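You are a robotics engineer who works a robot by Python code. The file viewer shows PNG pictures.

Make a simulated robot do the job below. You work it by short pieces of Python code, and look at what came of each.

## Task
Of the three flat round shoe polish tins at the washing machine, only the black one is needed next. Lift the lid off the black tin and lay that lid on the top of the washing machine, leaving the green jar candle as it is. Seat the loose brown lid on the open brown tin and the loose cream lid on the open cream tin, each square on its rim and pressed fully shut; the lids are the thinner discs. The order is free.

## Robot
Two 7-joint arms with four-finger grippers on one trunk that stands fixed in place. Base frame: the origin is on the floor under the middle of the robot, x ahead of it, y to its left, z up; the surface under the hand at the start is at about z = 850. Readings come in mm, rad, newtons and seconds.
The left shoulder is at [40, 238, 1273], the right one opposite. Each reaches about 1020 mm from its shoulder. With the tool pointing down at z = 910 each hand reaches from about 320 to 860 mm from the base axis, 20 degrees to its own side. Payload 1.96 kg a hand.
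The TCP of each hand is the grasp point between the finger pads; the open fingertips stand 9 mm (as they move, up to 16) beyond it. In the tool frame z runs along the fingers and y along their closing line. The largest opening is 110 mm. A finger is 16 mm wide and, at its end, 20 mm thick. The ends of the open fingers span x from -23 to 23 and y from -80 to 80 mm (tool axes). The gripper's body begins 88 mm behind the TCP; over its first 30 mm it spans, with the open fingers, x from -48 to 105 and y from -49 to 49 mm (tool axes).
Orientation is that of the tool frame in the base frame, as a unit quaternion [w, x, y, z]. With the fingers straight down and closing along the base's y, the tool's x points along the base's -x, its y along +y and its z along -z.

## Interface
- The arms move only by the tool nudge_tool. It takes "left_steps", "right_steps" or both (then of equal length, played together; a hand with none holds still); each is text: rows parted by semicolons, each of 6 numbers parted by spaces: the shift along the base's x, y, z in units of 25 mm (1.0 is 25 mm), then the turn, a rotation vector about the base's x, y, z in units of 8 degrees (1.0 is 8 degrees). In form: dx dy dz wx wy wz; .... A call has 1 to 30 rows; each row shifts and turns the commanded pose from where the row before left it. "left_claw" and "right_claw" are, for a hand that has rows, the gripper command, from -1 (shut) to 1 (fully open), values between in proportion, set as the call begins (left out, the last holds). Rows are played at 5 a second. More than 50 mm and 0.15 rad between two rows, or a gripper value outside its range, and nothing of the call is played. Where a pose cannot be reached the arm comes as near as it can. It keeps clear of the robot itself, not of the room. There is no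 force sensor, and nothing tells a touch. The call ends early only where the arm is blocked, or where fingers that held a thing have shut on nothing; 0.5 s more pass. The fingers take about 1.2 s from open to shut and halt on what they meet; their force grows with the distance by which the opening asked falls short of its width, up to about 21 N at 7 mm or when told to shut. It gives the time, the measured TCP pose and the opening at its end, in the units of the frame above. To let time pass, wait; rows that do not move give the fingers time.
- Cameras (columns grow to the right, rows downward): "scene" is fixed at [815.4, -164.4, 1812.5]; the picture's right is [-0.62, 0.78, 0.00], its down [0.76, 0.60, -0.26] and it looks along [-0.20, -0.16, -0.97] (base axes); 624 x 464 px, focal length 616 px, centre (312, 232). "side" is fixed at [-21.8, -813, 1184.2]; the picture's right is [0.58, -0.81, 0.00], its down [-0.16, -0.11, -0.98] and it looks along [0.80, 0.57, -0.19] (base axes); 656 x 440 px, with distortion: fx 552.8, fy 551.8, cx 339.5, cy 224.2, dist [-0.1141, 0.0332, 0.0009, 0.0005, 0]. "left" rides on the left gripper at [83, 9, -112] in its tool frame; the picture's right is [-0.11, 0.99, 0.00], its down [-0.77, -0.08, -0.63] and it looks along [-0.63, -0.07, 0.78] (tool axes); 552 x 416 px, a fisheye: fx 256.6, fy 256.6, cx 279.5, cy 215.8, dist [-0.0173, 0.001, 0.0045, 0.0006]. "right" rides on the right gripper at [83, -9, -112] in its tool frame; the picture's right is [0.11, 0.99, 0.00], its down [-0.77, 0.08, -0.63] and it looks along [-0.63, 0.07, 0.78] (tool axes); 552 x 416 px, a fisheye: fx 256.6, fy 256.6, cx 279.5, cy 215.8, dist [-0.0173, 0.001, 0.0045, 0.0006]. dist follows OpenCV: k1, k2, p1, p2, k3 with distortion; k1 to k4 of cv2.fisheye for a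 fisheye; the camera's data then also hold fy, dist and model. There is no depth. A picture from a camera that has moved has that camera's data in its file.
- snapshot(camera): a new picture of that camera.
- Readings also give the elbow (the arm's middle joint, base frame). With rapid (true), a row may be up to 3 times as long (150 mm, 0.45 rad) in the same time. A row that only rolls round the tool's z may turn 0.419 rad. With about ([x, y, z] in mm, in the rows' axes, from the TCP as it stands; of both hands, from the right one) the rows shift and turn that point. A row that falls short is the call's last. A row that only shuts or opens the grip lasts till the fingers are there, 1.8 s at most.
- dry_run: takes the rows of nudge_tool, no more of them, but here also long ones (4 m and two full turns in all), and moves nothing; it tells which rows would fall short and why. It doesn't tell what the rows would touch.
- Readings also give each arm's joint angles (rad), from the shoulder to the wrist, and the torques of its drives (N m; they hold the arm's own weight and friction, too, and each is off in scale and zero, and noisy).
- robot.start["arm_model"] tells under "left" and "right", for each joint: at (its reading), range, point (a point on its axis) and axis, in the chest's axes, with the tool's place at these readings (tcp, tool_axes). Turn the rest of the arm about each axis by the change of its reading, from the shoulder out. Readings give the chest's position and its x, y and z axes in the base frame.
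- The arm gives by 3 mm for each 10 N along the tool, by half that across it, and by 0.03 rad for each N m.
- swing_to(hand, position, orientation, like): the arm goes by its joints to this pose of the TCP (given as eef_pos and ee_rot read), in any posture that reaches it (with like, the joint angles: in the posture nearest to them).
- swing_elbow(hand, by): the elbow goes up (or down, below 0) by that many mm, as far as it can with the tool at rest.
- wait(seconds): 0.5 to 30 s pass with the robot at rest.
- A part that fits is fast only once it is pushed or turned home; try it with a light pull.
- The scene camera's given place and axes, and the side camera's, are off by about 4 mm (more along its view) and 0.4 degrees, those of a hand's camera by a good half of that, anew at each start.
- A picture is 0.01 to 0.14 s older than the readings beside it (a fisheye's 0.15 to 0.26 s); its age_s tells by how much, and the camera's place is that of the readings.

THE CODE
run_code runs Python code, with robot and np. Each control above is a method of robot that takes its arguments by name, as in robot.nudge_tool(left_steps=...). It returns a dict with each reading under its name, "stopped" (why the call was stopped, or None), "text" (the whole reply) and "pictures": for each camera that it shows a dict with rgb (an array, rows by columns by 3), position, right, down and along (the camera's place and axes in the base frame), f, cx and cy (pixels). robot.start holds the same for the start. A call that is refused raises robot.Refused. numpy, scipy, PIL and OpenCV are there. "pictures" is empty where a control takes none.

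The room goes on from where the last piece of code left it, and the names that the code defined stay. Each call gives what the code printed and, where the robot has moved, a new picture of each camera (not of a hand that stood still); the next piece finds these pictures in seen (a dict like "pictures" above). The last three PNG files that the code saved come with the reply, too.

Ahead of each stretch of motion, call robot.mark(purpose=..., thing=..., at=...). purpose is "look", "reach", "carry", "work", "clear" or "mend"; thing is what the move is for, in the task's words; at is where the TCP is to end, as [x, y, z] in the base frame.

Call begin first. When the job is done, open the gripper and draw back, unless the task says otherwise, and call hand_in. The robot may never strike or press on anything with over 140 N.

Request:
begin()

```text
The code runs in /workdir/runs/start0.
t: 0.0
left_eef_pos: [682.7, 34.7, 1129.7]
left_ee_rot: [0.001, 0.218, 0.976, -0.001]
left_finger_gap: 110.2
left_joint angles: [1.564, 0.215, -1.314, 1.243, 2.306, -2.276, 1.4]
left_joint torques: [30.91, -0.96, 12.03, 2.46, -0.12, -0.29, -0.21]
left_elbow: [478.5, 301.0, 1279.4]
right_eef_pos: [466.1, -531.0, 1141.0]
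right_ee_rot: [0.0, 0.219, 0.976, 0.0]
right_finger_gap: 110.2
right_joint angles: [1.496, -0.141, 1.218, 1.871, 0.574, 2.478, 0.895]
right_joint torques: [26.96, 2.61, -12.04, -0.14, -0.13, 0.33, -0.06]
right_elbow: [479.4, -204.6, 1251.2]
chest position: [0.4, -0.3, 1272.3]
chest axes: [[1.0, 0.0, 0.0], [0.0, 1.0, 0.0], [0.0, 0.0, 1.0]]
at 0 s; pictures: scene, right, left, side
```

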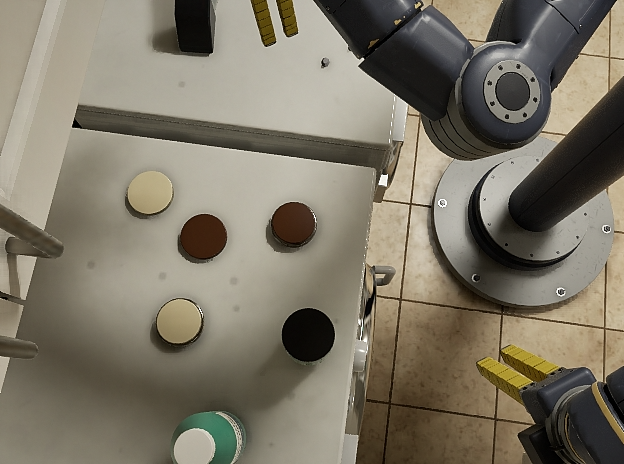

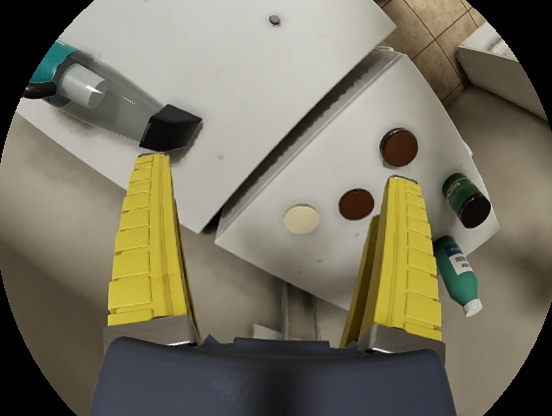

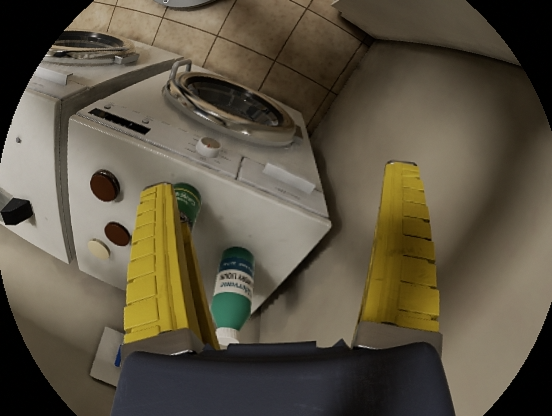

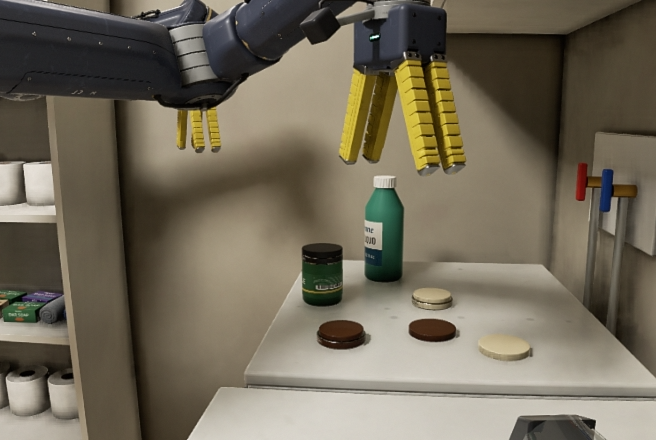

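```python
from PIL import Image
import cv2
print(robot.start.keys())
P=robot.start['pictures']
for k,v in P.items():
    print(k,{a:(b if a!='rgb' else b.shape) for a,b in v.items()})
def crop(p,box,s,name):
    im=Image.fromarray(p['rgb']).crop(box)
    im=im.resize((im.width*s,im.height*s),Image.BICUBIC); im.save(name)
crop(P['side'],(280,220,550,380),5,'a.png')
crop(P['scene'],(110,150,370,390),4,'b.png')
crop(P['right'],(260,100,520,330),4,'c.png')
print(robot.start['arm_model'])
```

```text
dict_keys(['stopped', 'text', 't', 'left_eef_pos', 'left_ee_rot', 'left_finger_gap', 'left_joint angles', 'left_joint torques', 'left_elbow', 'right_eef_pos', 'right_ee_rot', 'right_finger_gap', 'right_joint angles', 'right_joint torques', 'right_elbow', 'chest position', 'chest axes', 'pictures', 'arm_model'])
scene {'position': array([ 815.4, -164.4, 1812.5]), 'right': array([-0.6216,  0.7833,  0.    ]), 'down': array([ 0.7564,  0.6003, -0.2599]), 'along': array([-0.2036, -0.1616, -0.9656]), 'f': 615.7, 'cx': 312.0, 'cy': 232.0, 'age_s': 0.04, 'rgb': (464, 624, 3)}
right {'position': array([ 387.7, -502. , 1252.7]), 'right': array([ 0.3287,  0.9444, -0.0012]), 'down': array([ 0.7326, -0.2541,  0.6314]), 'along': array([ 0.5961, -0.2084, -0.7754]), 'f': 256.6, 'cx': 279.5, 'cy': 215.8, 'fy': 256.6, 'dist': array([-0.0173,  0.001 ,  0.0045,  0.0006]), 'model': 'fisheye', 'age_s': 0.212, 'rgb': (416, 552, 3)}
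left {'position': array([ 613.1,   78.2, 1240.9]), 'right': array([ 0.5209,  0.8536, -0.0012]), 'down': array([ 0.6622, -0.4032,  0.6316]), 'along': array([ 0.5386, -0.3298, -0.7753]), 'f': 256.6, 'cx': 279.5, 'cy': 215.8, 'fy': 256.6, 'dist': array([-0.0173,  0.001 ,  0.0045,  0.0006]), 'model': 'fisheye', 'age_s': 0.185, 'rgb': (416, 552, 3)}
side {'position': array([ -21.8, -813. , 1184.2]), 'right': array([ 0.5845, -0.8114,  0.    ]), 'down': array([-0.1563, -0.1126, -0.9813]), 'along': array([ 0.7962,  0.5736, -0.1927]), 'f': 552.8, 'cx': 339.5, 'cy': 224.2, 'fy': 551.8, 'dist': array([-0.1141,  0.0332,  0.0009,  0.0005,  0.    ]), 'model': 'radial', 'age_s': 0.033, 'rgb': (440, 656, 3)}
{'left': {'at': [1.56434, 0.2145, -1.31458, 1.24233, 2.30558, -2.27608, 1.39993], 'range': [[-1.15192, 2.96706], [-0.40143, 2.56563], [-2.56563, 2.56563], [0.03491, 2.51327], [-2.86234, 2.86234], [-2.86234, 2.86234], [-3.00197, 3.00197]], 'point': [[40.0, 161.1, 0.0], [40.0, 238.3, 0.0], [169.7, 266.6, -0.8], [479.2, 301.2, 5.5], [563.9, 227.2, 28.6], [683.4, 34.3, 83.9], [683.4, 34.3, 28.9]], 'axis': [[0.0, -1.0, 0.0], [0.0065, 0.0, 1.0], [-0.9771, -0.2129, 0.0064], [0.0476, -0.2476, -0.9677], [-0.5117, 0.8259, -0.2365], [-0.8348, 0.2314, 0.4996], [-0.0006, 0.0004, 1.0]], 'slides': [False, False, False, False, False, False, False], 'tcp': [683.5, 34.2, -144.0], 'tool_axes': [[-0.9042, 0.427, -0.0007], [0.427, 0.9042, -0.0001], [0.0006, -0.0004, -1.0]]}, 'right': {'at': [1.49522, -0.1412, 1.21841, 1.87029, 0.57421, 2.47837, 0.89483], 'range': [[-1.15192, 2.96706], [-0.40143, 2.56563], [-2.56563, 2.56563], [0.03491, 2.51327], [-2.86234, 2.86234], [-2.86234, 2.86234], [-3.00197, 3.00197]], 'point': [[40.0, -161.1, 0.0], [40.0, -238.3, 0.0], [171.1, -219.6, -9.9], [482.1, -206.8, -22.0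], [499.4, -313.6, 16.4], [466.5, -530.6, 96.1], [466.5, -530.7, 41.1]], 'axis': [[0.0, -1.0, 0.0], [-0.0754, 0.0, -0.9972], [0.9872, 0.1407, -0.0747], [-0.0224, -0.3417, -0.9396], [-0.1406, -0.9294, 0.3413], [0.379, -0.779, -0.4996], [0.0003, -0.0007, -1.0]], 'slides': [False, False, False, False, False, False, False], 'tcp': [466.6, -530.8, -131.7], 'tool_axes': [[-0.9039, 0.4277, -0.0005], [0.4277, 0.9039, -0.0005], [0.0003, -0.0007, -1.0]]}}
at 0 s; pictures: a.png, b.png, c.png
```

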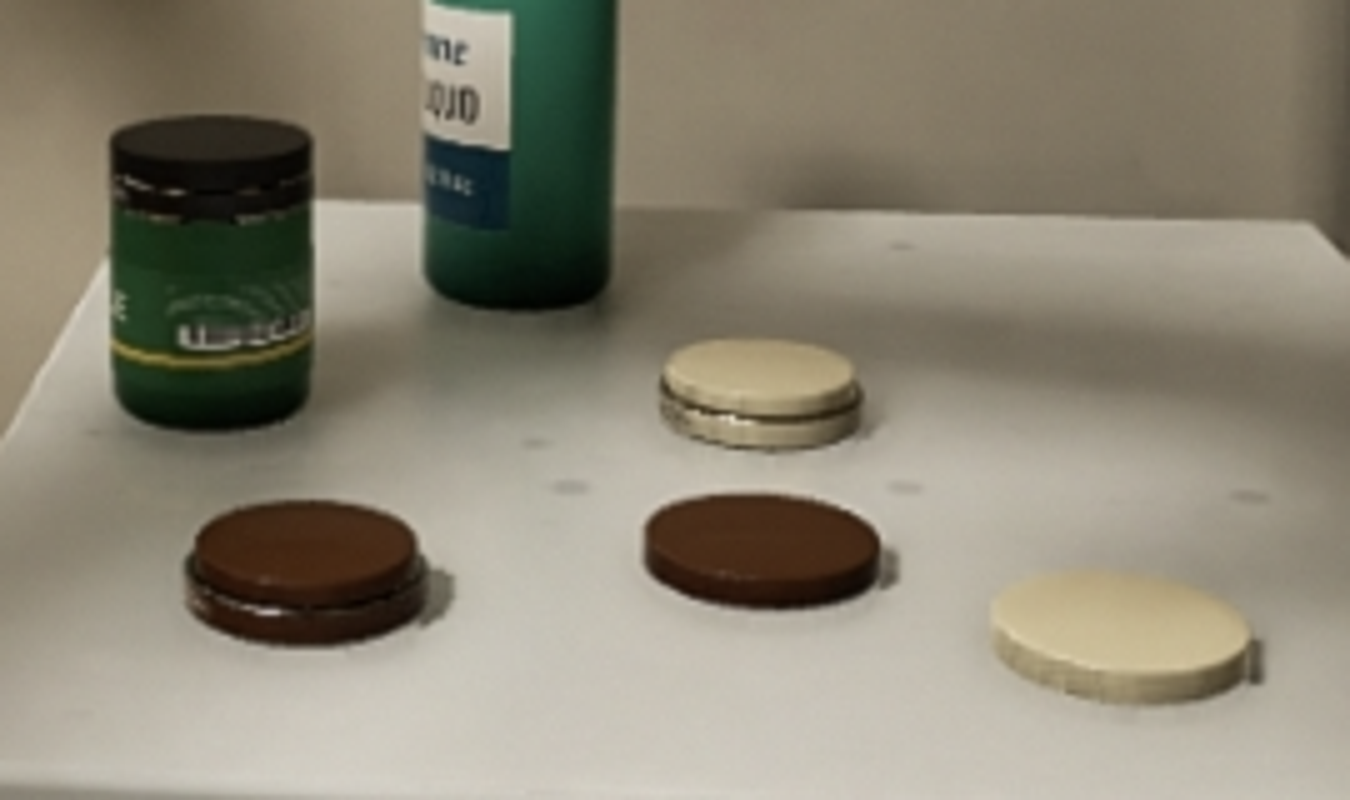

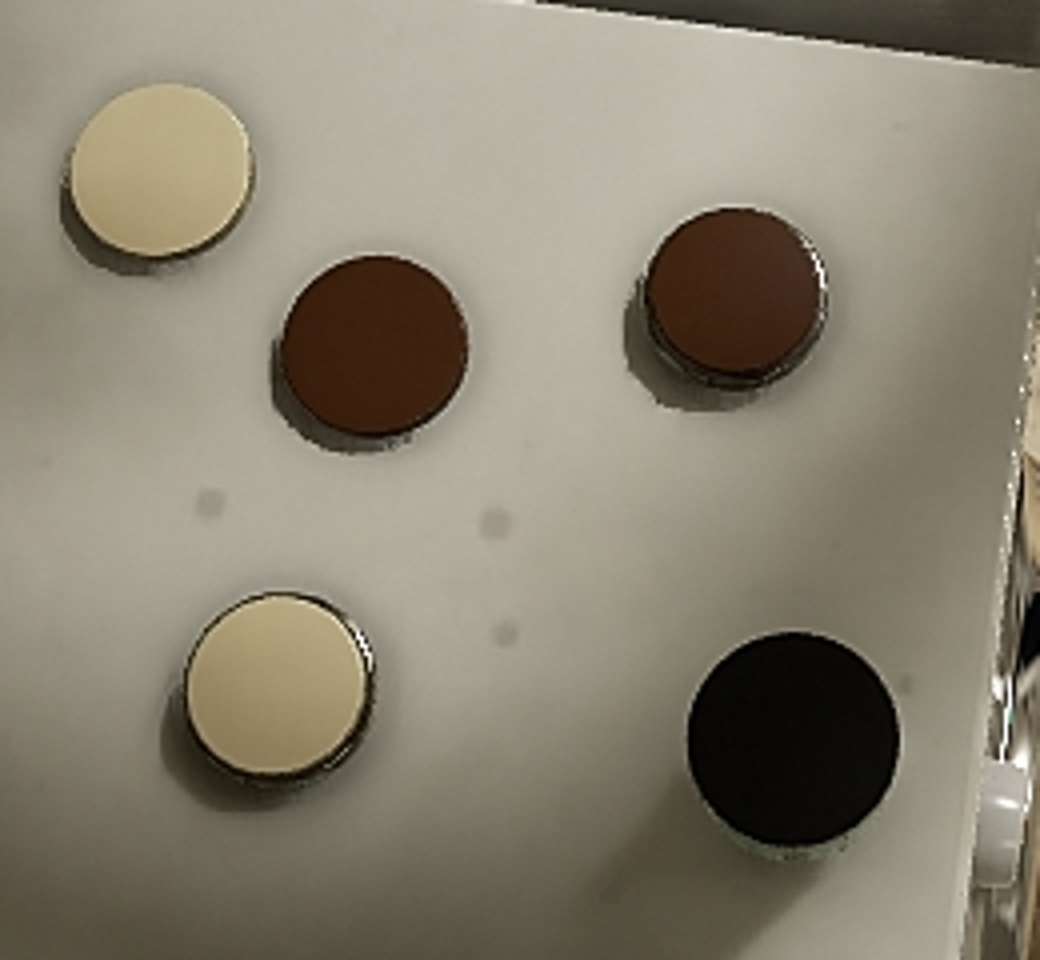

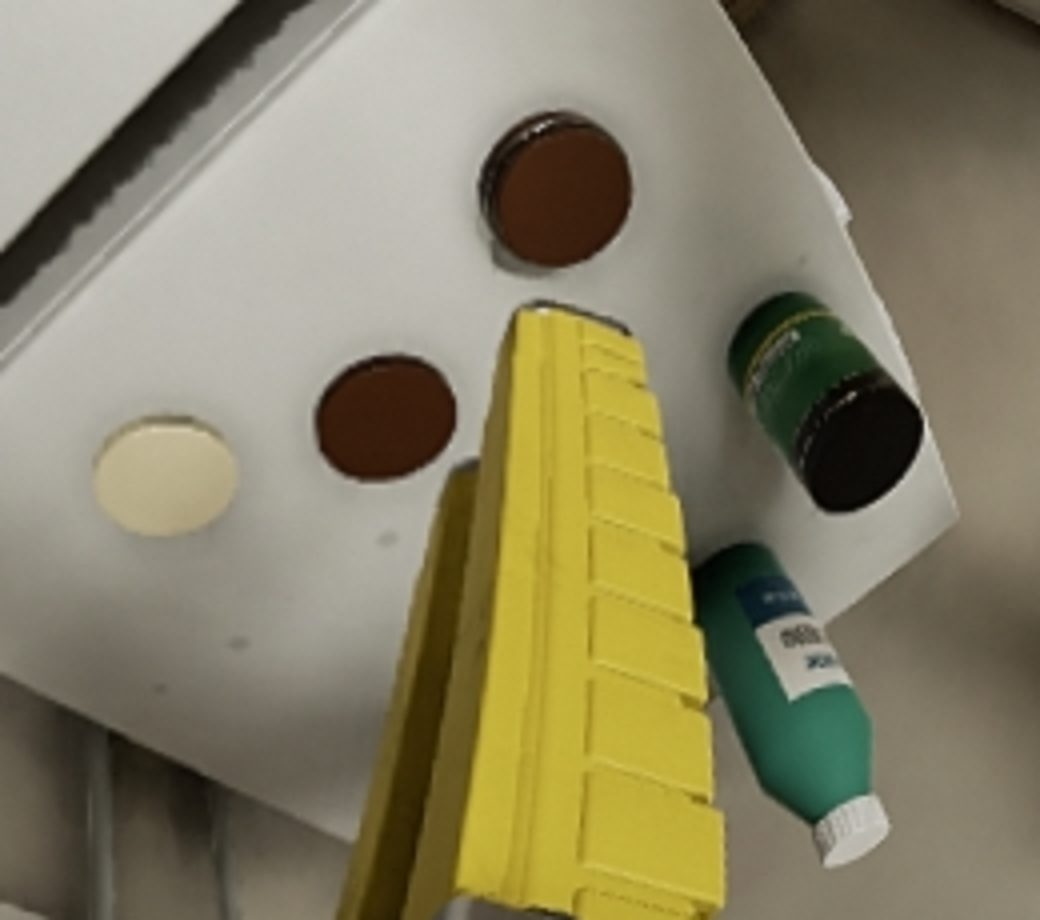

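```python
from scipy.spatial.transform import Rotation as Rot
from scipy.optimize import least_squares
from scipy import ndimage as ndi
def camR(c):
    R=np.array([c['right'],c['down'],c['along']],float)
    u,s,vt=np.linalg.svd(R); return u@vt
def proj(c,X):
    X=np.atleast_2d(X).astype(float)
    Y=(X-c['position'])@camR(c).T
    m=c.get('model'); f=c['f']; fy=c.get('fy',f)
    if m=='fisheye':
        r=np.hypot(Y[:,0],Y[:,1]); th=np.arctan2(r,Y[:,2]); k=c['dist']
        td=th*(1+k[0]*th**2+k[1]*th**4+k[2]*th**6+k[3]*th**8)
        x=Y[:,0]/np.maximum(r,1e-9)*td; y=Y[:,1]/np.maximum(r,1e-9)*td
    else:
        x=Y[:,0]/Y[:,2]; y=Y[:,1]/Y[:,2]
        if m=='radial':
            k1,k2,p1,p2,k3=c['dist']; r2=x*x+y*y; g=1+k1*r2+k2*r2**2+k3*r2**3
            x,y=x*g+2*p1*x*y+p2*(r2+2*x*x), y*g+p1*(r2+2*y*y)+2*p2*x*y
    return np.c_[f*x+c['cx'],fy*y+c['cy']]
def ray(c,uv):
    uv=np.atleast_2d(uv).astype(float)
    m=c.get('model'); f=c['f']; fy=c.get('fy',f)
    x=(uv[:,0]-c['cx'])/f; y=(uv[:,1]-c['cy'])/fy
    if m=='fisheye':
        td=np.hypot(x,y); th=td.copy(); k=c['dist']
        for i in range(20): th=td/(1+k[0]*th**2+k[1]*th**4+k[2]*th**6+k[3]*th**8)
        d=np.c_[x/td*np.sin(th),y/td*np.sin(th),np.cos(th)]
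    else:
        if m=='radial':
            K=np.array([[f,0,c['cx']],[0,fy,c['cy']],[0,0,1]])
            q=cv2.undistortPoints(uv.reshape(-1,1,2),K,np.array(c['dist'],float)).reshape(-1,2); x,y=q.T
        d=np.c_[x,y,np.ones_like(x)]; d/=np.linalg.norm(d,axis=1)[:,None]
    return d@camR(c)
def onz(c,uv,z):
    d=ray(c,uv); t=(z-c['position'][2])/d[:,2]; return c['position']+d*t[:,None]
def tri(obs):
    A=np.zeros((3,3));b=np.zeros(3)
    for c,uv in obs:
        d=ray(c,uv)[0]; M=np.eye(3)-np.outer(d,d); A+=M; b+=M@c['position']
    X=np.linalg.solve(A,b)
    return X,[np.round(proj(c,X)[0]-uv,1) for c,uv in obs]
np.set_printoptions(precision=3,suppress=True,linewidth=160)
S=lambda x,y:(110+x/4-.5,150+y/4-.5); D=lambda x,y:(280+x/5-.5,220+y/5-.5); Rr=lambda x,y:(260+x/4-.5,100+y/4-.5)
print('creamlid',tri([(P['scene'],S(160,169)),(P['side'],D(1121,622)),(P['right'],Rr(165,479))]))
print('brownlid',tri([(P['scene'],S(375,344)),(P['side'],D(762,540)),(P['right'],Rr(386,421))]))
print('browntin',tri([(P['scene'],S(734,290)),(P['side'],D(306,544)),(P['right'],Rr(564,196))]))
print('creamtin',tri([(P['scene'],S(277,684)),(P['side'],D(761,371))]))
print('black',tri([(P['scene'],S(793,738)),(P['side'],D(212,140)),(P['right'],Rr(864,456))]))
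crop(P['side'],(290,230,355,315),12,'a.png')
crop(P['left'],(70,150,290,350),5,'b.png')
```

```text
creamlid (array([ 722.346, -572.569,  856.497]), [array([ 2.6, -0.6]), array([0.5, 2.4]), array([0.3, 2.9])])
brownlid (array([ 723.32 , -455.82 ,  855.473]), [array([ 2.4, -0.9]), array([0.5, 2.3]), array([0.4, 2.7])])
browntin (array([ 617.428, -355.32 ,  865.696]), [array([ 2.5, -1.4]), array([0.3, 2.2]), array([0.5, 3.1])])
creamtin (array([ 851.544, -392.645,  868.729]), [array([1.6, 0.3]), array([ 1.3, -0.2])])
black (array([ 748.703, -220.77 ,  946.69 ]), [array([ 2.3, -1.1]), array([0.9, 2.1]), array([0.7, 2.2])])
at 0 s; pictures: a.png, b.png
```

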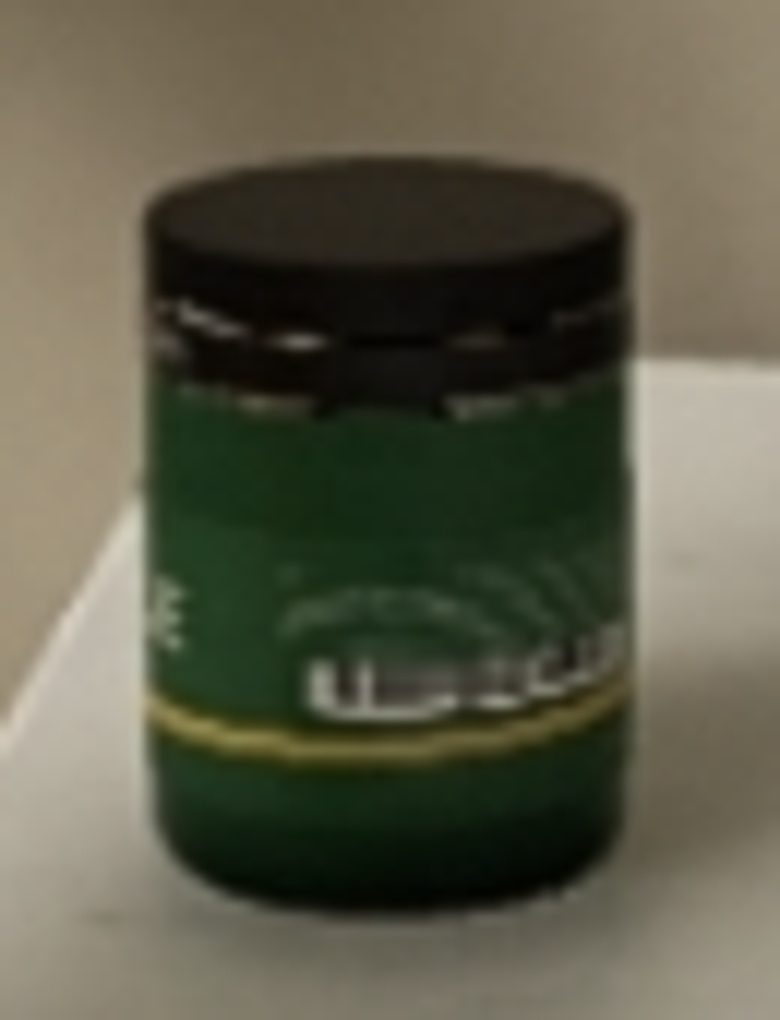

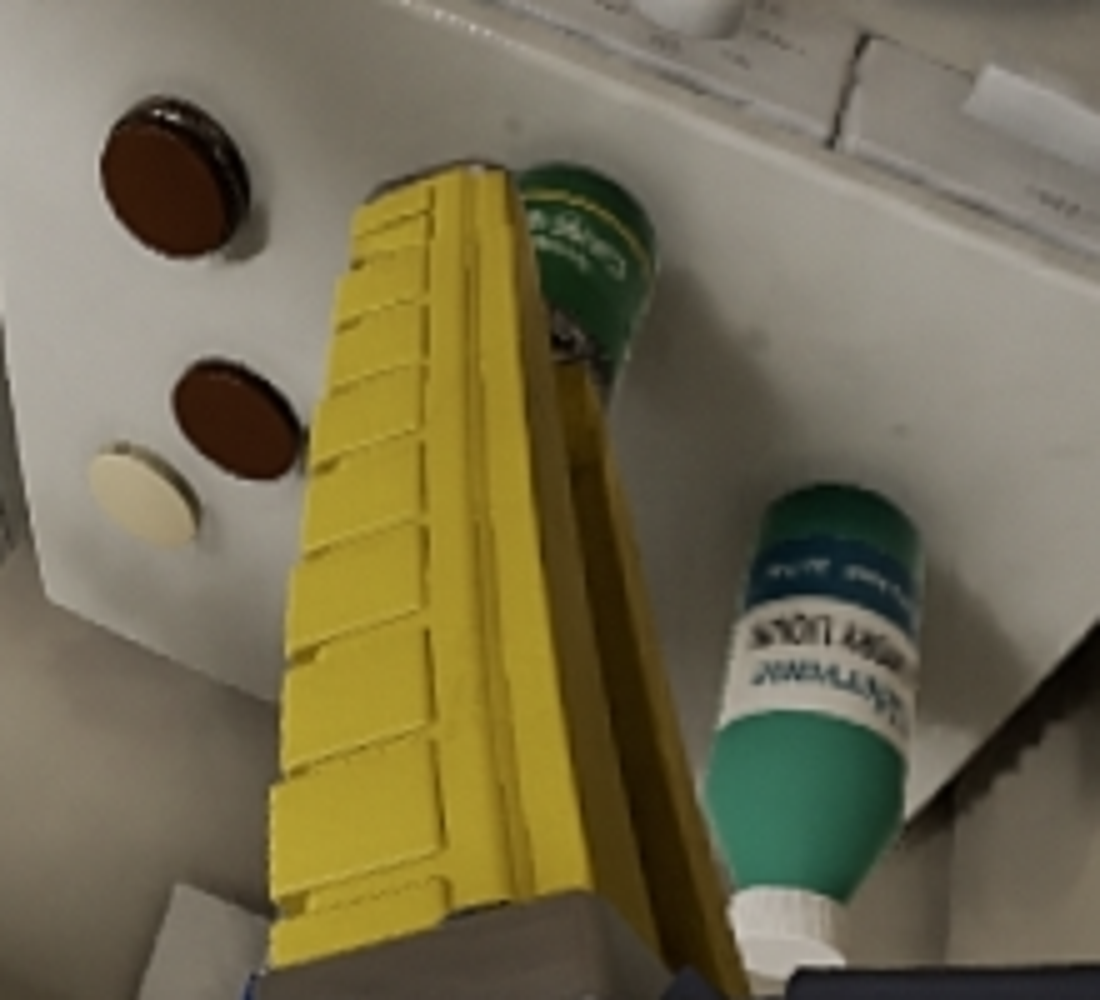

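```python
L_=lambda x,y:(70+x/5-.5,150+y/5-.5)
def q2R(q): return Rot.from_quat([q[1],q[2],q[3],q[0]]).as_matrix()
def adj(c,d):
    # d: shift (camera axes, mm), turn (camera axes, rad)
    R=camR(c); c2=dict(c); c2['position']=c['position']+d[:3]@R
    R2=Rot.from_rotvec(d[3:6]).as_matrix().T@R
    c2['right'],c2['down'],c2['along']=R2
    return c2
pts={
'cl':{'scene':S(160,169),'side':D(1121,622),'right':Rr(165,479),'left':L_(142,499)},
'bl':{'scene':S(375,344),'side':D(762,540),'right':Rr(386,421),'left':L_(234,423)},
'bt':{'scene':S(734,290),'side':D(306,544),'right':Rr(564,196),'left':L_(163,187)},
'ct':{'scene':S(277,684),'side':D(761,371)},
'k':{'scene':S(793,738),'side':D(212,140),'right':Rr(864,456)},
's1':{'scene':S(210,503),'side':D(905,487),'right':Rr(388,538)},
's2':{'scene':S(494,523),'side':D(569,487)},
's3':{'scene':S(506,634),'side':D(535,442)},
's4':{'scene':S(907,684),'side':D(97,431),'right':Rr(802,260),'left':L_(514,123)},
's5':{'scene':(91.3,264.8),'side':D(1249,496),'right':Rr(237,642)},
}
names=['scene','side','right','left']
sig={'scene':[3,3,6,.005,.005,.005],'side':[3,3,6,.005,.005,.005],'right':[1.7,1.7,3,.003,.003,.003],'left':[1.7,1.7,3,.003,.003,.003]}
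X0=np.array([tri([(P[c],uv) for c,uv in o.items()])[0] for o in pts.values()])
def res(v):
    r=[];C={n:adj(P[n],v[6*i:6*i+6]) for i,n in enumerate(names)}
    for i,n in enumerate(names): r+=list(v[6*i:6*i+6]/sig[n])
    z0=v[24]; X=v[25:].reshape(-1,3)
    for x,(k,o) in zip(X,pts.items()):
        for c,uv in o.items(): r+=list((proj(C[c],x)[0]-uv)/.5)
        if k[0]=='s': r.append((x[2]-z0)/.2)
    r.append((z0-850)/5); r.append((X[0,2]-X[1,2])/.2); r.append((X[2,2]-X[3,2])/.2)
    return np.array(r)
s=least_squares(res,np.r_[np.zeros(24),850,X0.ravel()],x_scale='jac')
print(s.cost,s.x[:24].reshape(4,6),s.x[24]); 
for k,x in zip(pts,s.x[25:].reshape(-1,3)): print(k,x)
print(np.sqrt(np.diag(np.linalg.inv(s.jac.T@s.jac)))[24:40])
dC={n:s.x[6*i:6*i+6] for i,n in enumerate(names)}
C={n:adj(P[n],dC[n]) for n in names}
X=dict(zip(pts,s.x[25:].reshape(-1,3)))
print('machine corners',onz(C['scene'],[(74,128),(376,169),(343,460),(0,410)],850),onz(C['side'],[(245,375),(543,264),(300,261)],850),onz(C['left'],[(331,222),(70,118),(79,268)],850))
print('bottle top',tri([(C['scene'],(193,447)),(C['side'],(384.5,178)),(C['right'],(474,310))]))
```

```text
7.725200037579211 [[ 1.23  -0.782  4.38   0.003  0.003  0.   ]
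 [-1.174  2.148 -1.154 -0.002  0.002  0.001]
 [-0.069  2.022 -0.252 -0.003  0.    -0.001]
 [-0.017 -0.521 -0.854  0.001 -0.001  0.001]] 847.4919340787055
cl [ 720.165 -572.875  855.745]
bl [ 720.903 -456.187  855.703]
bt [ 615.853 -355.549  864.93 ]
ct [ 846.452 -393.836  864.932]
k [ 746.488 -221.612  946.502]
s1 [ 810.123 -466.368  847.496]
s2 [ 745.957 -372.923  847.48 ]
s3 [ 776.811 -340.857  847.494]
s4 [ 695.372 -206.7    847.517]
s5 [ 867.23  -566.68   847.469]
[2.294 2.143 2.015 2.247 2.068 1.816 2.247 1.842 1.69  2.232 2.372 1.891 2.24  2.015 1.763 2.236]
machine corners [[ 714.198 -751.916  850.   ]
 [ 456.03  -308.16   850.   ]
 [ 850.262  -73.413  850.   ]
 [1112.593 -518.004  850.   ]] [[ 441.696 -326.72   850.   ]
 [1225.307 -489.337  850.   ]
 [ 927.365  -17.827  850.   ]] [[ 951.811   -6.794  850.   ]
 [ 460.938 -308.251  850.   ]
 [ 727.808 -770.264  850.   ]]
bottle top (array([ 937.886, -235.749, 1058.129]), [array([1.4, 0.6]), array([ 0.1, -1. ]), array([-0.8, -0.4])])
at 0 s; pictures: none, as the robot has not moved
```

```python
def circ(x,y,z,r,n=90,a0=0,a1=360):
    a=np.radians(np.linspace(a0,a1,n,endpoint=False)); return np.c_[x+r*np.cos(a),y+r*np.sin(a),np.full(n,z)]
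def overlay(c,box,s,curves,name,gamma=1):
    im=c['rgb'][box[1]:box[3],box[0]:box[2]]
    im=(255*(im/255.)**gamma).astype(np.uint8)
    im=cv2.resize(im,None,fx=s,fy=s,interpolation=cv2.INTER_CUBIC)
    cols=[(255,0,0),(0,255,255),(255,0,255),(0,255,0),(0,0,255),(255,128,0)]
    for i,cv in enumerate(curves):
        for u in proj(c,cv):
            p=((u-box[:2]+.5)*s-.5).round().astype(int); cv2.circle(im,(int(p[0]),int(p[1])),1,cols[i%6],-1)
    Image.fromarray(im).save(name)
def edges(c,uv,w=3,thr=12):
    # closed contour uv -> subpixel edge points
    t=np.roll(uv,-1,0)-np.roll(uv,1,0); t/=np.linalg.norm(t,axis=1)[:,None]; n=np.c_[t[:,1],-t[:,0]]
    ss=np.arange(-w,w+.01,.1); im=c['rgb'].astype(float); out=[];idx=[]
    for i,(p,nn) in enumerate(zip(uv,n)):
        q=p+ss[:,None]*nn
        v=np.stack([ndi.map_coordinates(im[...,k],[q[:,1],q[:,0]],order=1) for k in range(3)],1)
        g=np.linalg.norm(ndi.gaussian_filter1d(v,5,axis=0,order=1,mode='nearest'),axis=1)*10
        j=g.argmax()
        if g[j]>thr and 3<j<len(ss)-4: out.append(q[j]); idx.append(i)
    return np.array(out),np.array(idx)
def fitc(Q):
    s=least_squares(lambda v:np.hypot(Q[:,0]-v[0],Q[:,1]-v[1])-v[2],[*Q[:,:2].mean(0),36],loss='soft_l1',f_scale=.3)
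    return s.x,np.median(abs(s.fun))
for k,r in [('cl',37),('bl',37),('bt',35),('ct',35),('k',37)]:
    e,i=edges(C['scene'],proj(C['scene'],circ(*X[k],r)),2)
    print(k,fitc(onz(C['scene'],e,X[k][2])),len(e))
k=X['k']
overlay(C['side'],(290,230,355,315),12,[circ(k[0],k[1],z,37.5) for z in (946.5,936,926,848)],'a.png',.6)
cs=[]
for n in ('bt','ct'): cs+=[circ(*X[n],35),circ(*X[n][:2],858,37.5),circ(*X[n][:2],847.5,37.5)]
for n in ('bl','cl'): cs+=[circ(*X[n],37.5),circ(*X[n][:2],847.5,37.5)]
overlay(C['side'],(305,280,545,370),7,cs,'b.png',.7)
overlay(C['side'],(305,305,385,360),14,[],'c.png',.6)
```

```text
cl (array([ 719.417, -572.662,   36.713]), np.float64(0.22081345163579513)) 90
bl (array([ 721.722, -455.12 ,   37.647]), np.float64(0.3493150903629605)) 90
bt (array([ 617.022, -355.58 ,   35.063]), np.float64(0.44523581899039755)) 86
ct (array([ 846.873, -393.895,   33.789]), np.float64(0.265640748139802)) 90
k (array([ 746.639, -221.266,   36.845]), np.float64(0.12127558471595279)) 90
at 0 s; pictures: a.png, b.png, c.png
```

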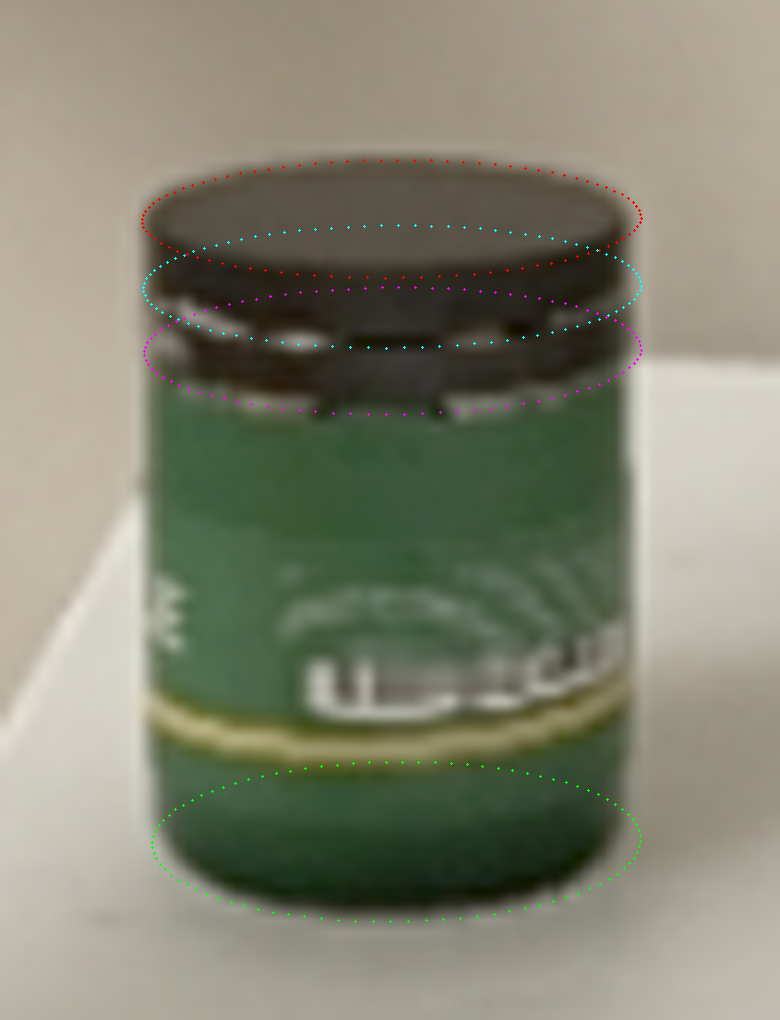

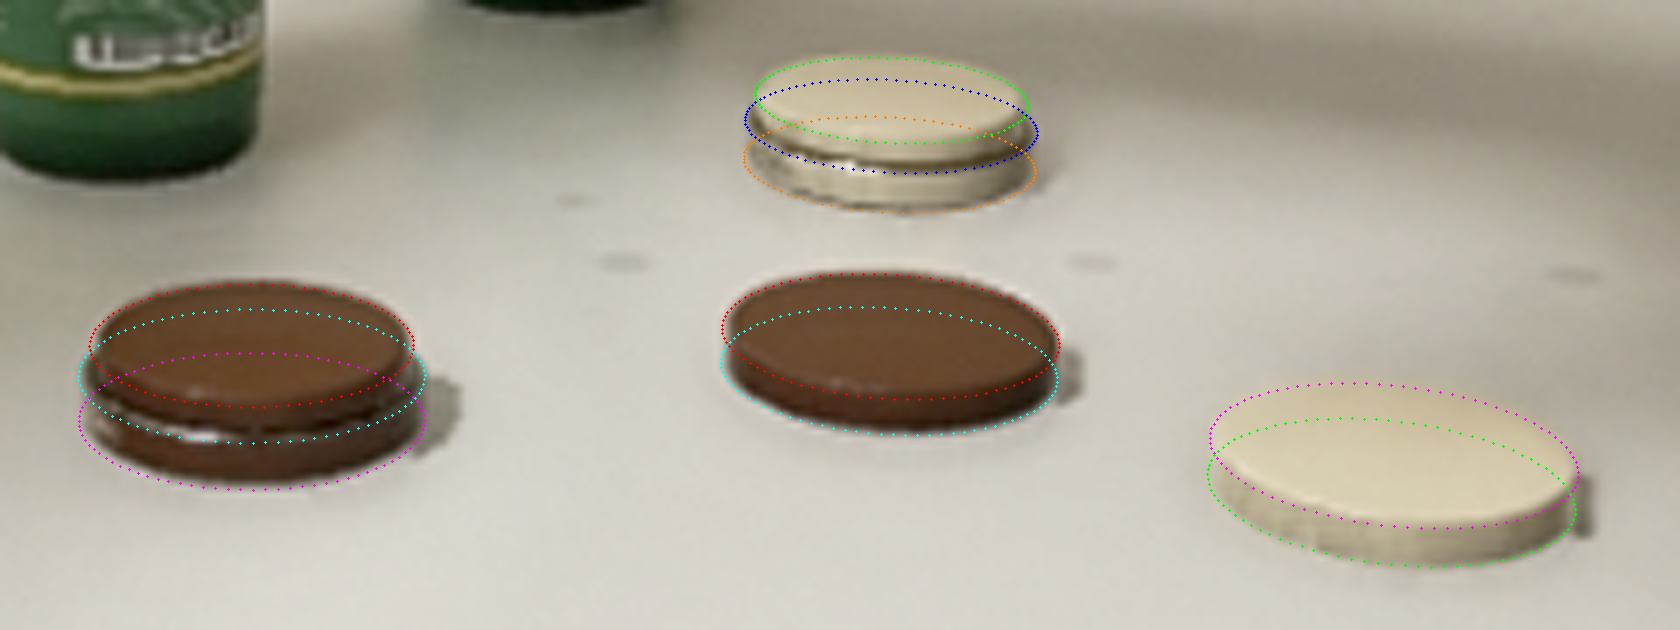

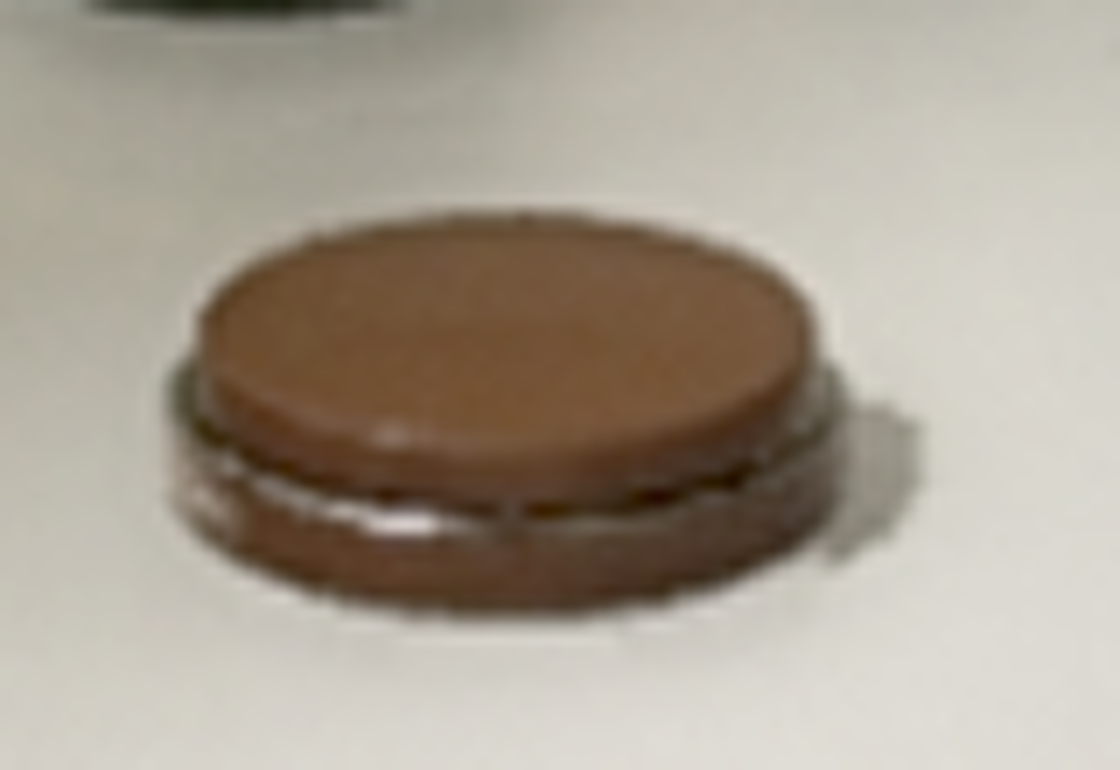

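```python
st=dict(robot.start)
def pose(h,r=None):
    r=r or st; return np.array(r[h+'_eef_pos'],float),q2R(r[h+'_ee_rot'])
p,R=pose('right')
T=lambda q:p+np.atleast_2d(q)@R.T
tips=[T([[x,y,9] for x in np.r_[np.linspace(-23,-7,8),np.linspace(7,23,8)] for y in (-yy,yy)]) for yy in (60,80)]
tips.append(T([[x,y,0] for x in np.r_[np.linspace(-23,-7,8),np.linspace(7,23,8)] for y in (-55,55)]))
overlay(C['side'],(320,40,480,190),7,tips,'a.png',.8)
overlay(C['right'],(90,130,460,380),4,tips,'b.png',.8)
def Rtool(az,lean):
    # az: heading the tool leans to (tool -x), degrees
    R0=np.array([[-1,0,0],[0,1,0],[0,0,-1.]])
    return Rot.from_euler('z',az,degrees=True).as_matrix()@Rot.from_euler('y',-lean,degrees=True).as_matrix()@R0
def rowtxt(ps,Rs):
    rows=[]
    for i in range(1,len(ps)):
        d=(ps[i]-ps[i-1])/25; w=np.degrees(Rot.from_matrix(Rs[i]@Rs[i-1].T).as_rotvec())/8
        rows.append(' '.join('%.4f'%v for v in np.r_[d,w]))
    return '; '.join(rows)
for lean in (0,10,13,15,17,20):
    r=robot.dry_run(right_steps=rowtxt([p,np.array([720,-572,900.]),np.array([846+10,-394-2,872.])],[R,Rtool(-20,lean),Rtool(-11,lean)]))
    print(lean,r['text'])
```

```text
0 right hand would fall short: row 2 (row 2: the arm is stretched; short by 151.0 mm and 0.105 rad; no clear posture reaches the last pose from here)
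10 right hand would fall short: row 2 (row 2: the arm is stretched; short by 49.0 mm and 0.035 rad; no clear posture reaches the last pose from here; it does with the tool turned by [-0.105, -0.506, 0.0] rad about the base axes)
13 right hand would fall short: row 2 (row 2: the arm is stretched; short by 23.0 mm and 0.017 rad; no clear posture reaches the last pose from here; it does with the tool turned by [-0.105, -0.506, 0.0] rad about the base axes)
15 right hand would fall short: row 2 (row 2: the arm is stretched; short by 9.0 mm and 0.0 rad; no clear posture reaches the last pose from here; it does with the tool turned by [-0.105, -0.506, 0.0] rad about the base axes)
17 every row is in reach
20 every row is in reach
at 0 s; pictures: scene, side, a.png, b.png
```

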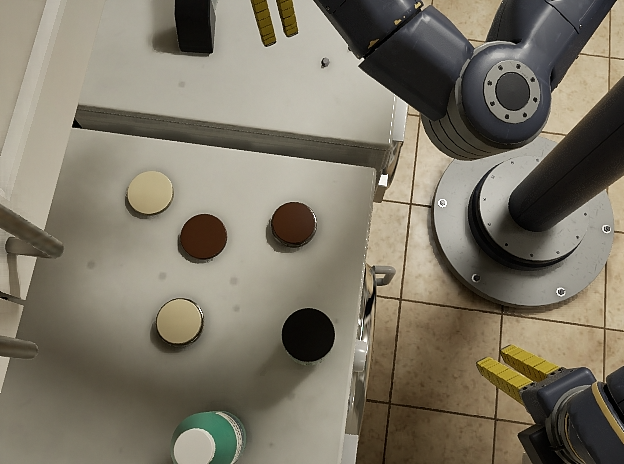

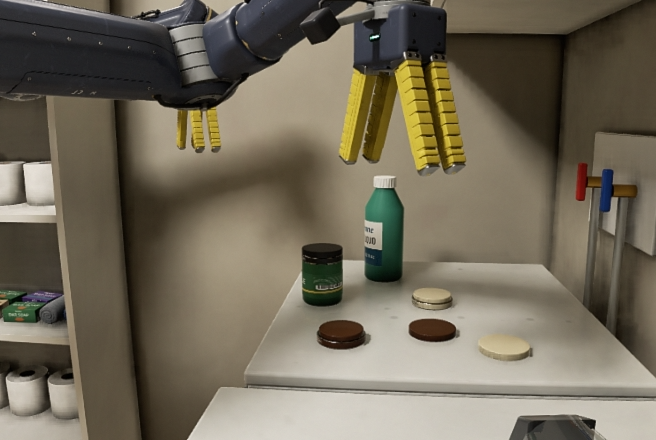

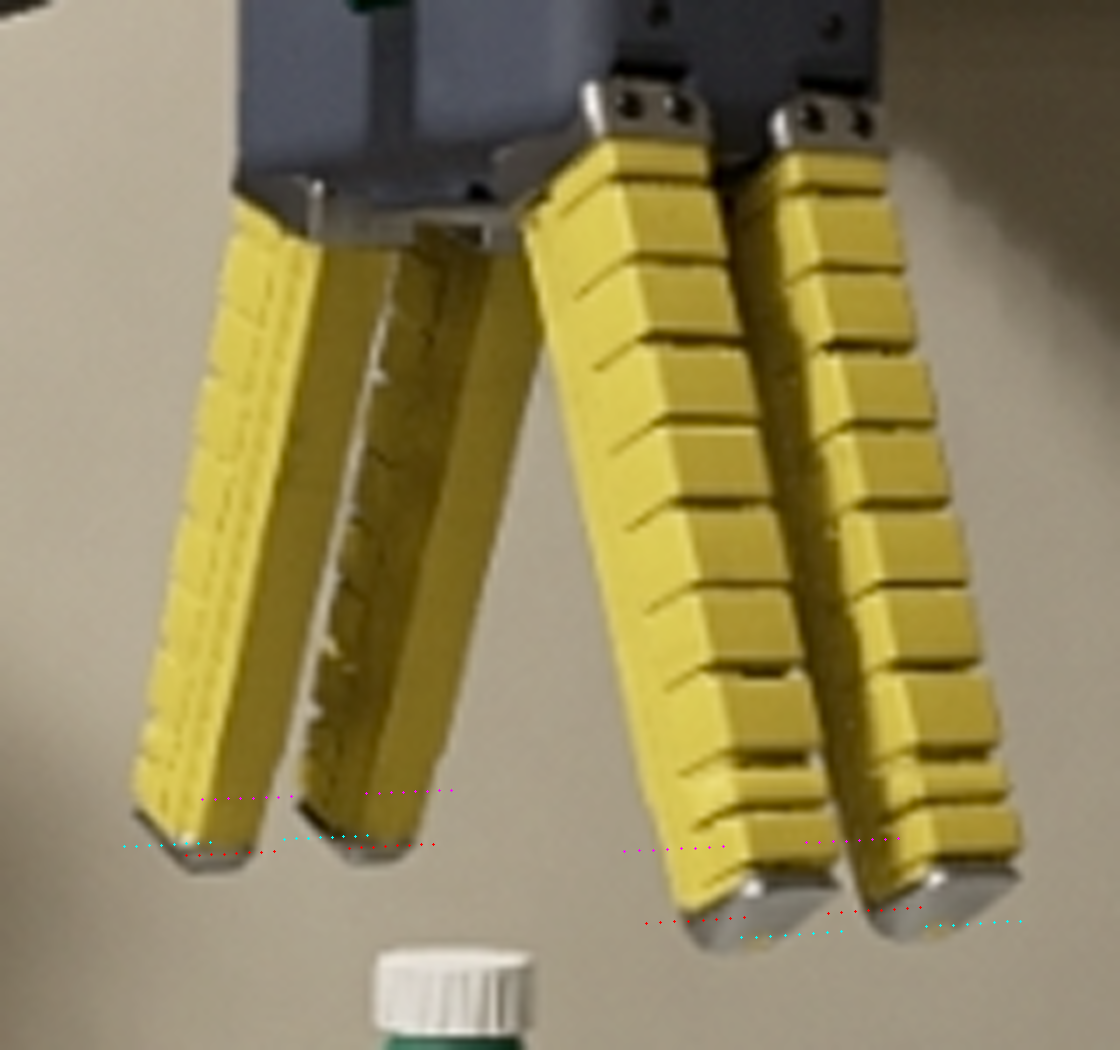

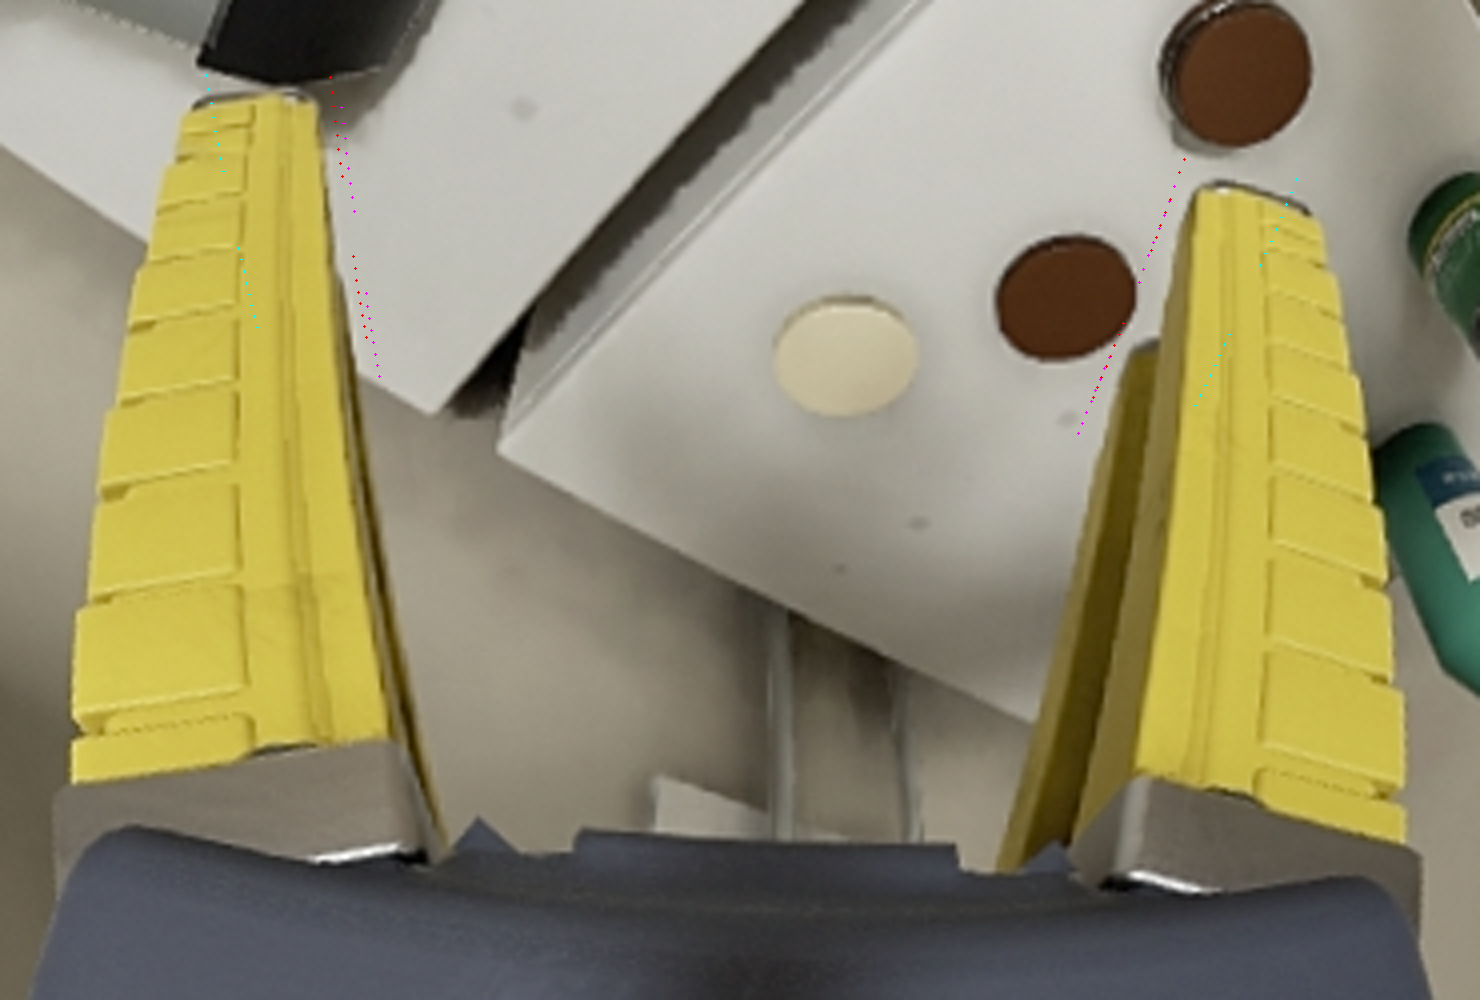

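```python
from scipy.spatial.transform import Slerp
cmd={h:pose(h) for h in ('left','right')}
log=[]
def path(p0,R0,wps,v=40,w=.12,n=None,blend=25):
    # wps: list of (pos,R); rounded corners, eased ends
    ps=[np.array(p0,float)]+[np.array(a,float) for a,b in wps]; Rs=[R0]+[b for a,b in wps]
    seg=[max(np.linalg.norm(ps[i+1]-ps[i])/v,Rot.from_matrix(Rs[i+1]@Rs[i].T).magnitude()/w,1e-6) for i in range(len(wps))]
    u=np.r_[0,np.cumsum(seg)]; Ltot=u[-1]
    sl=Slerp(u,Rot.from_matrix(np.array(Rs)))
    if n is None: n=int(np.ceil(Ltot))+(2 if Ltot>1.5 else 1)
    wts=np.ones(n)
    if n>=3: wts[0]=wts[-1]=.35
    if n>=5: wts[1]=wts[-2]=.75
    s=np.r_[0,np.cumsum(wts)]/wts.sum()*Ltot
    ps=np.array(ps); out=[]
    for x in s:
        b=min(blend/v,x,max(Ltot-x,0)); xs=np.linspace(x-b,x+b,21)
        out.append(np.array([np.interp(xs,u,ps[:,k]).mean() for k in range(3)]))
    return out,list(sl(np.clip(s,0,Ltot)).as_matrix())
def report(r,hs):
    global st
    st=r; log.append(r)
    for h in hs:
        p,R=pose(h,r)
        print(h,'t',r['t'],'pos',p,'cmd',cmd[h][0],'rot err deg',np.degrees(Rot.from_matrix(R@cmd[h][1].T).as_rotvec()),'gap',r[h+'_finger_gap'],'stopped',r['stopped'])
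        print('  q',r[h+'_joint angles'],'tau',r[h+'_joint torques'])
def move(h,wps,claw=None,dry=False,pre=0,**kw):
    ps,Rs=path(*cmd[h],wps,**kw); ps=[ps[0]]*pre+ps; Rs=[Rs[0]]*pre+Rs
    a={h+'_steps':rowtxt(ps,Rs)}
    if dry: print(len(ps)-1,robot.dry_run(**a)['text']); return
    if claw is not None: a[h+'_claw']=claw
    r=robot.nudge_tool(**a); cmd[h]=(ps[-1],Rs[-1]); report(r,[h]); return r
def grip(h,claw):
    r=robot.nudge_tool(**{h+'_steps':'0 0 0 0 0 0',h+'_claw':claw}); report(r,[h]); return r
G=lambda g:g/55-1
Rb=Rtool(-25,0)
move('right',[((721,-456,902),Rb)],dry=True)
robot.mark(purpose='reach',thing='brown lid',at=[721,-456,865])
r1=move('right',[((721,-456,902),Rb)],claw=G(86))
print(r1['pictures'].keys())
```

```text
11 every row is in reach
right t 2.7 pos [ 721.9 -454.4  902.7] cmd [ 721. -456.  902.] rot err deg [ 0.05   0.224 -0.542] gap 86.9 stopped None
  q [1.086, -0.012, 0.862, 0.956, 1.592, 2.217, 2.121] tau [31.52, 4.6, -6.09, 5.33, -0.25, 0.27, -0.03]
dict_keys([])
at 3 s; pictures: scene, right, side
```

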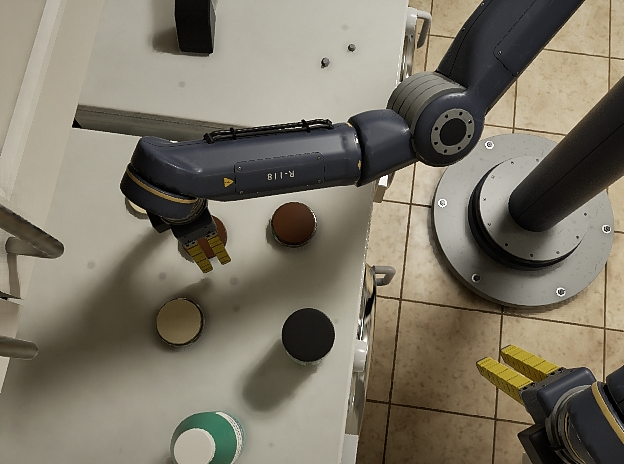

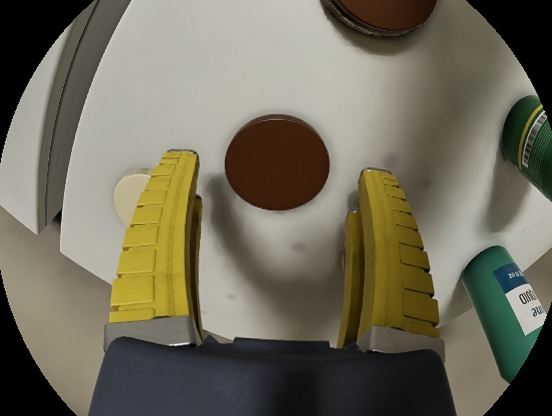

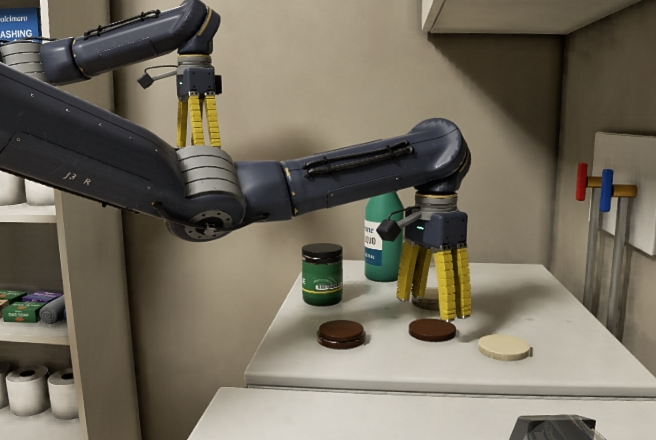

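```python
V1={k:v for k,v in seen.items()}; p1,R1=pose('right')
print({a:b for a,b in V1['right'].items() if a!='rgb'})
print('cam in tool',(V1['right']['position']-p1)@R1, camR(V1['right'])@R1)
print('cam in tool',(P['right']['position']-p)@R, camR(P['right'])@R)
A=lambda V,n:adj(V[n],dC[n])
T=lambda q:p1+np.atleast_2d(q)@R1.T
tips=[T([[x,y,14] for x in np.r_[np.linspace(-23,-7,8),np.linspace(7,23,8)] for y in (-yy,yy)]) for yy in (45,65)]
overlay(A(V1,'right'),(150,90,410,260),6,[circ(*X['bl'],36.8),circ(*X['bl'][:2],847.5,36.8)]+tips,'a.png',.7)
overlay(A(V1,'side'),(385,265,485,355),12,[circ(*X['bl'],36.8),circ(*X['bl'][:2],847.5,36.8)]+tips,'b.png',.7)
overlay(A(V1,'right'),(0,0,552,416),3,[circ(*X['bt'],34),circ(*X['bt'][:2],847.5,36.8)]+[circ(*X[s_],5) for s_ in ('s1','s2','s3','s4','s5')],'c.png',.8)
```

```text
{'position': array([ 643.5, -425.1, 1015.2]), 'right': array([ 0.33 ,  0.944, -0.001]), 'down': array([ 0.734, -0.256,  0.628]), 'along': array([ 0.593, -0.208, -0.778]), 'f': 256.6, 'cx': 279.5, 'cy': 215.8, 'fy': 256.6, 'dist': array([-0.017,  0.001,  0.004,  0.001]), 'model': 'fisheye', 'age_s': 0.201}
cam in tool [  83.81    -7.467 -112.167] [[ 0.109  0.994  0.001]
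 [-0.771  0.085 -0.632]
 [-0.628  0.068  0.775]]
cam in tool [  83.274   -7.277 -111.7  ] [[ 0.106  0.994  0.001]
 [-0.771  0.083 -0.631]
 [-0.628  0.066  0.775]]
at 3 s; pictures: a.png, b.png, c.png
```

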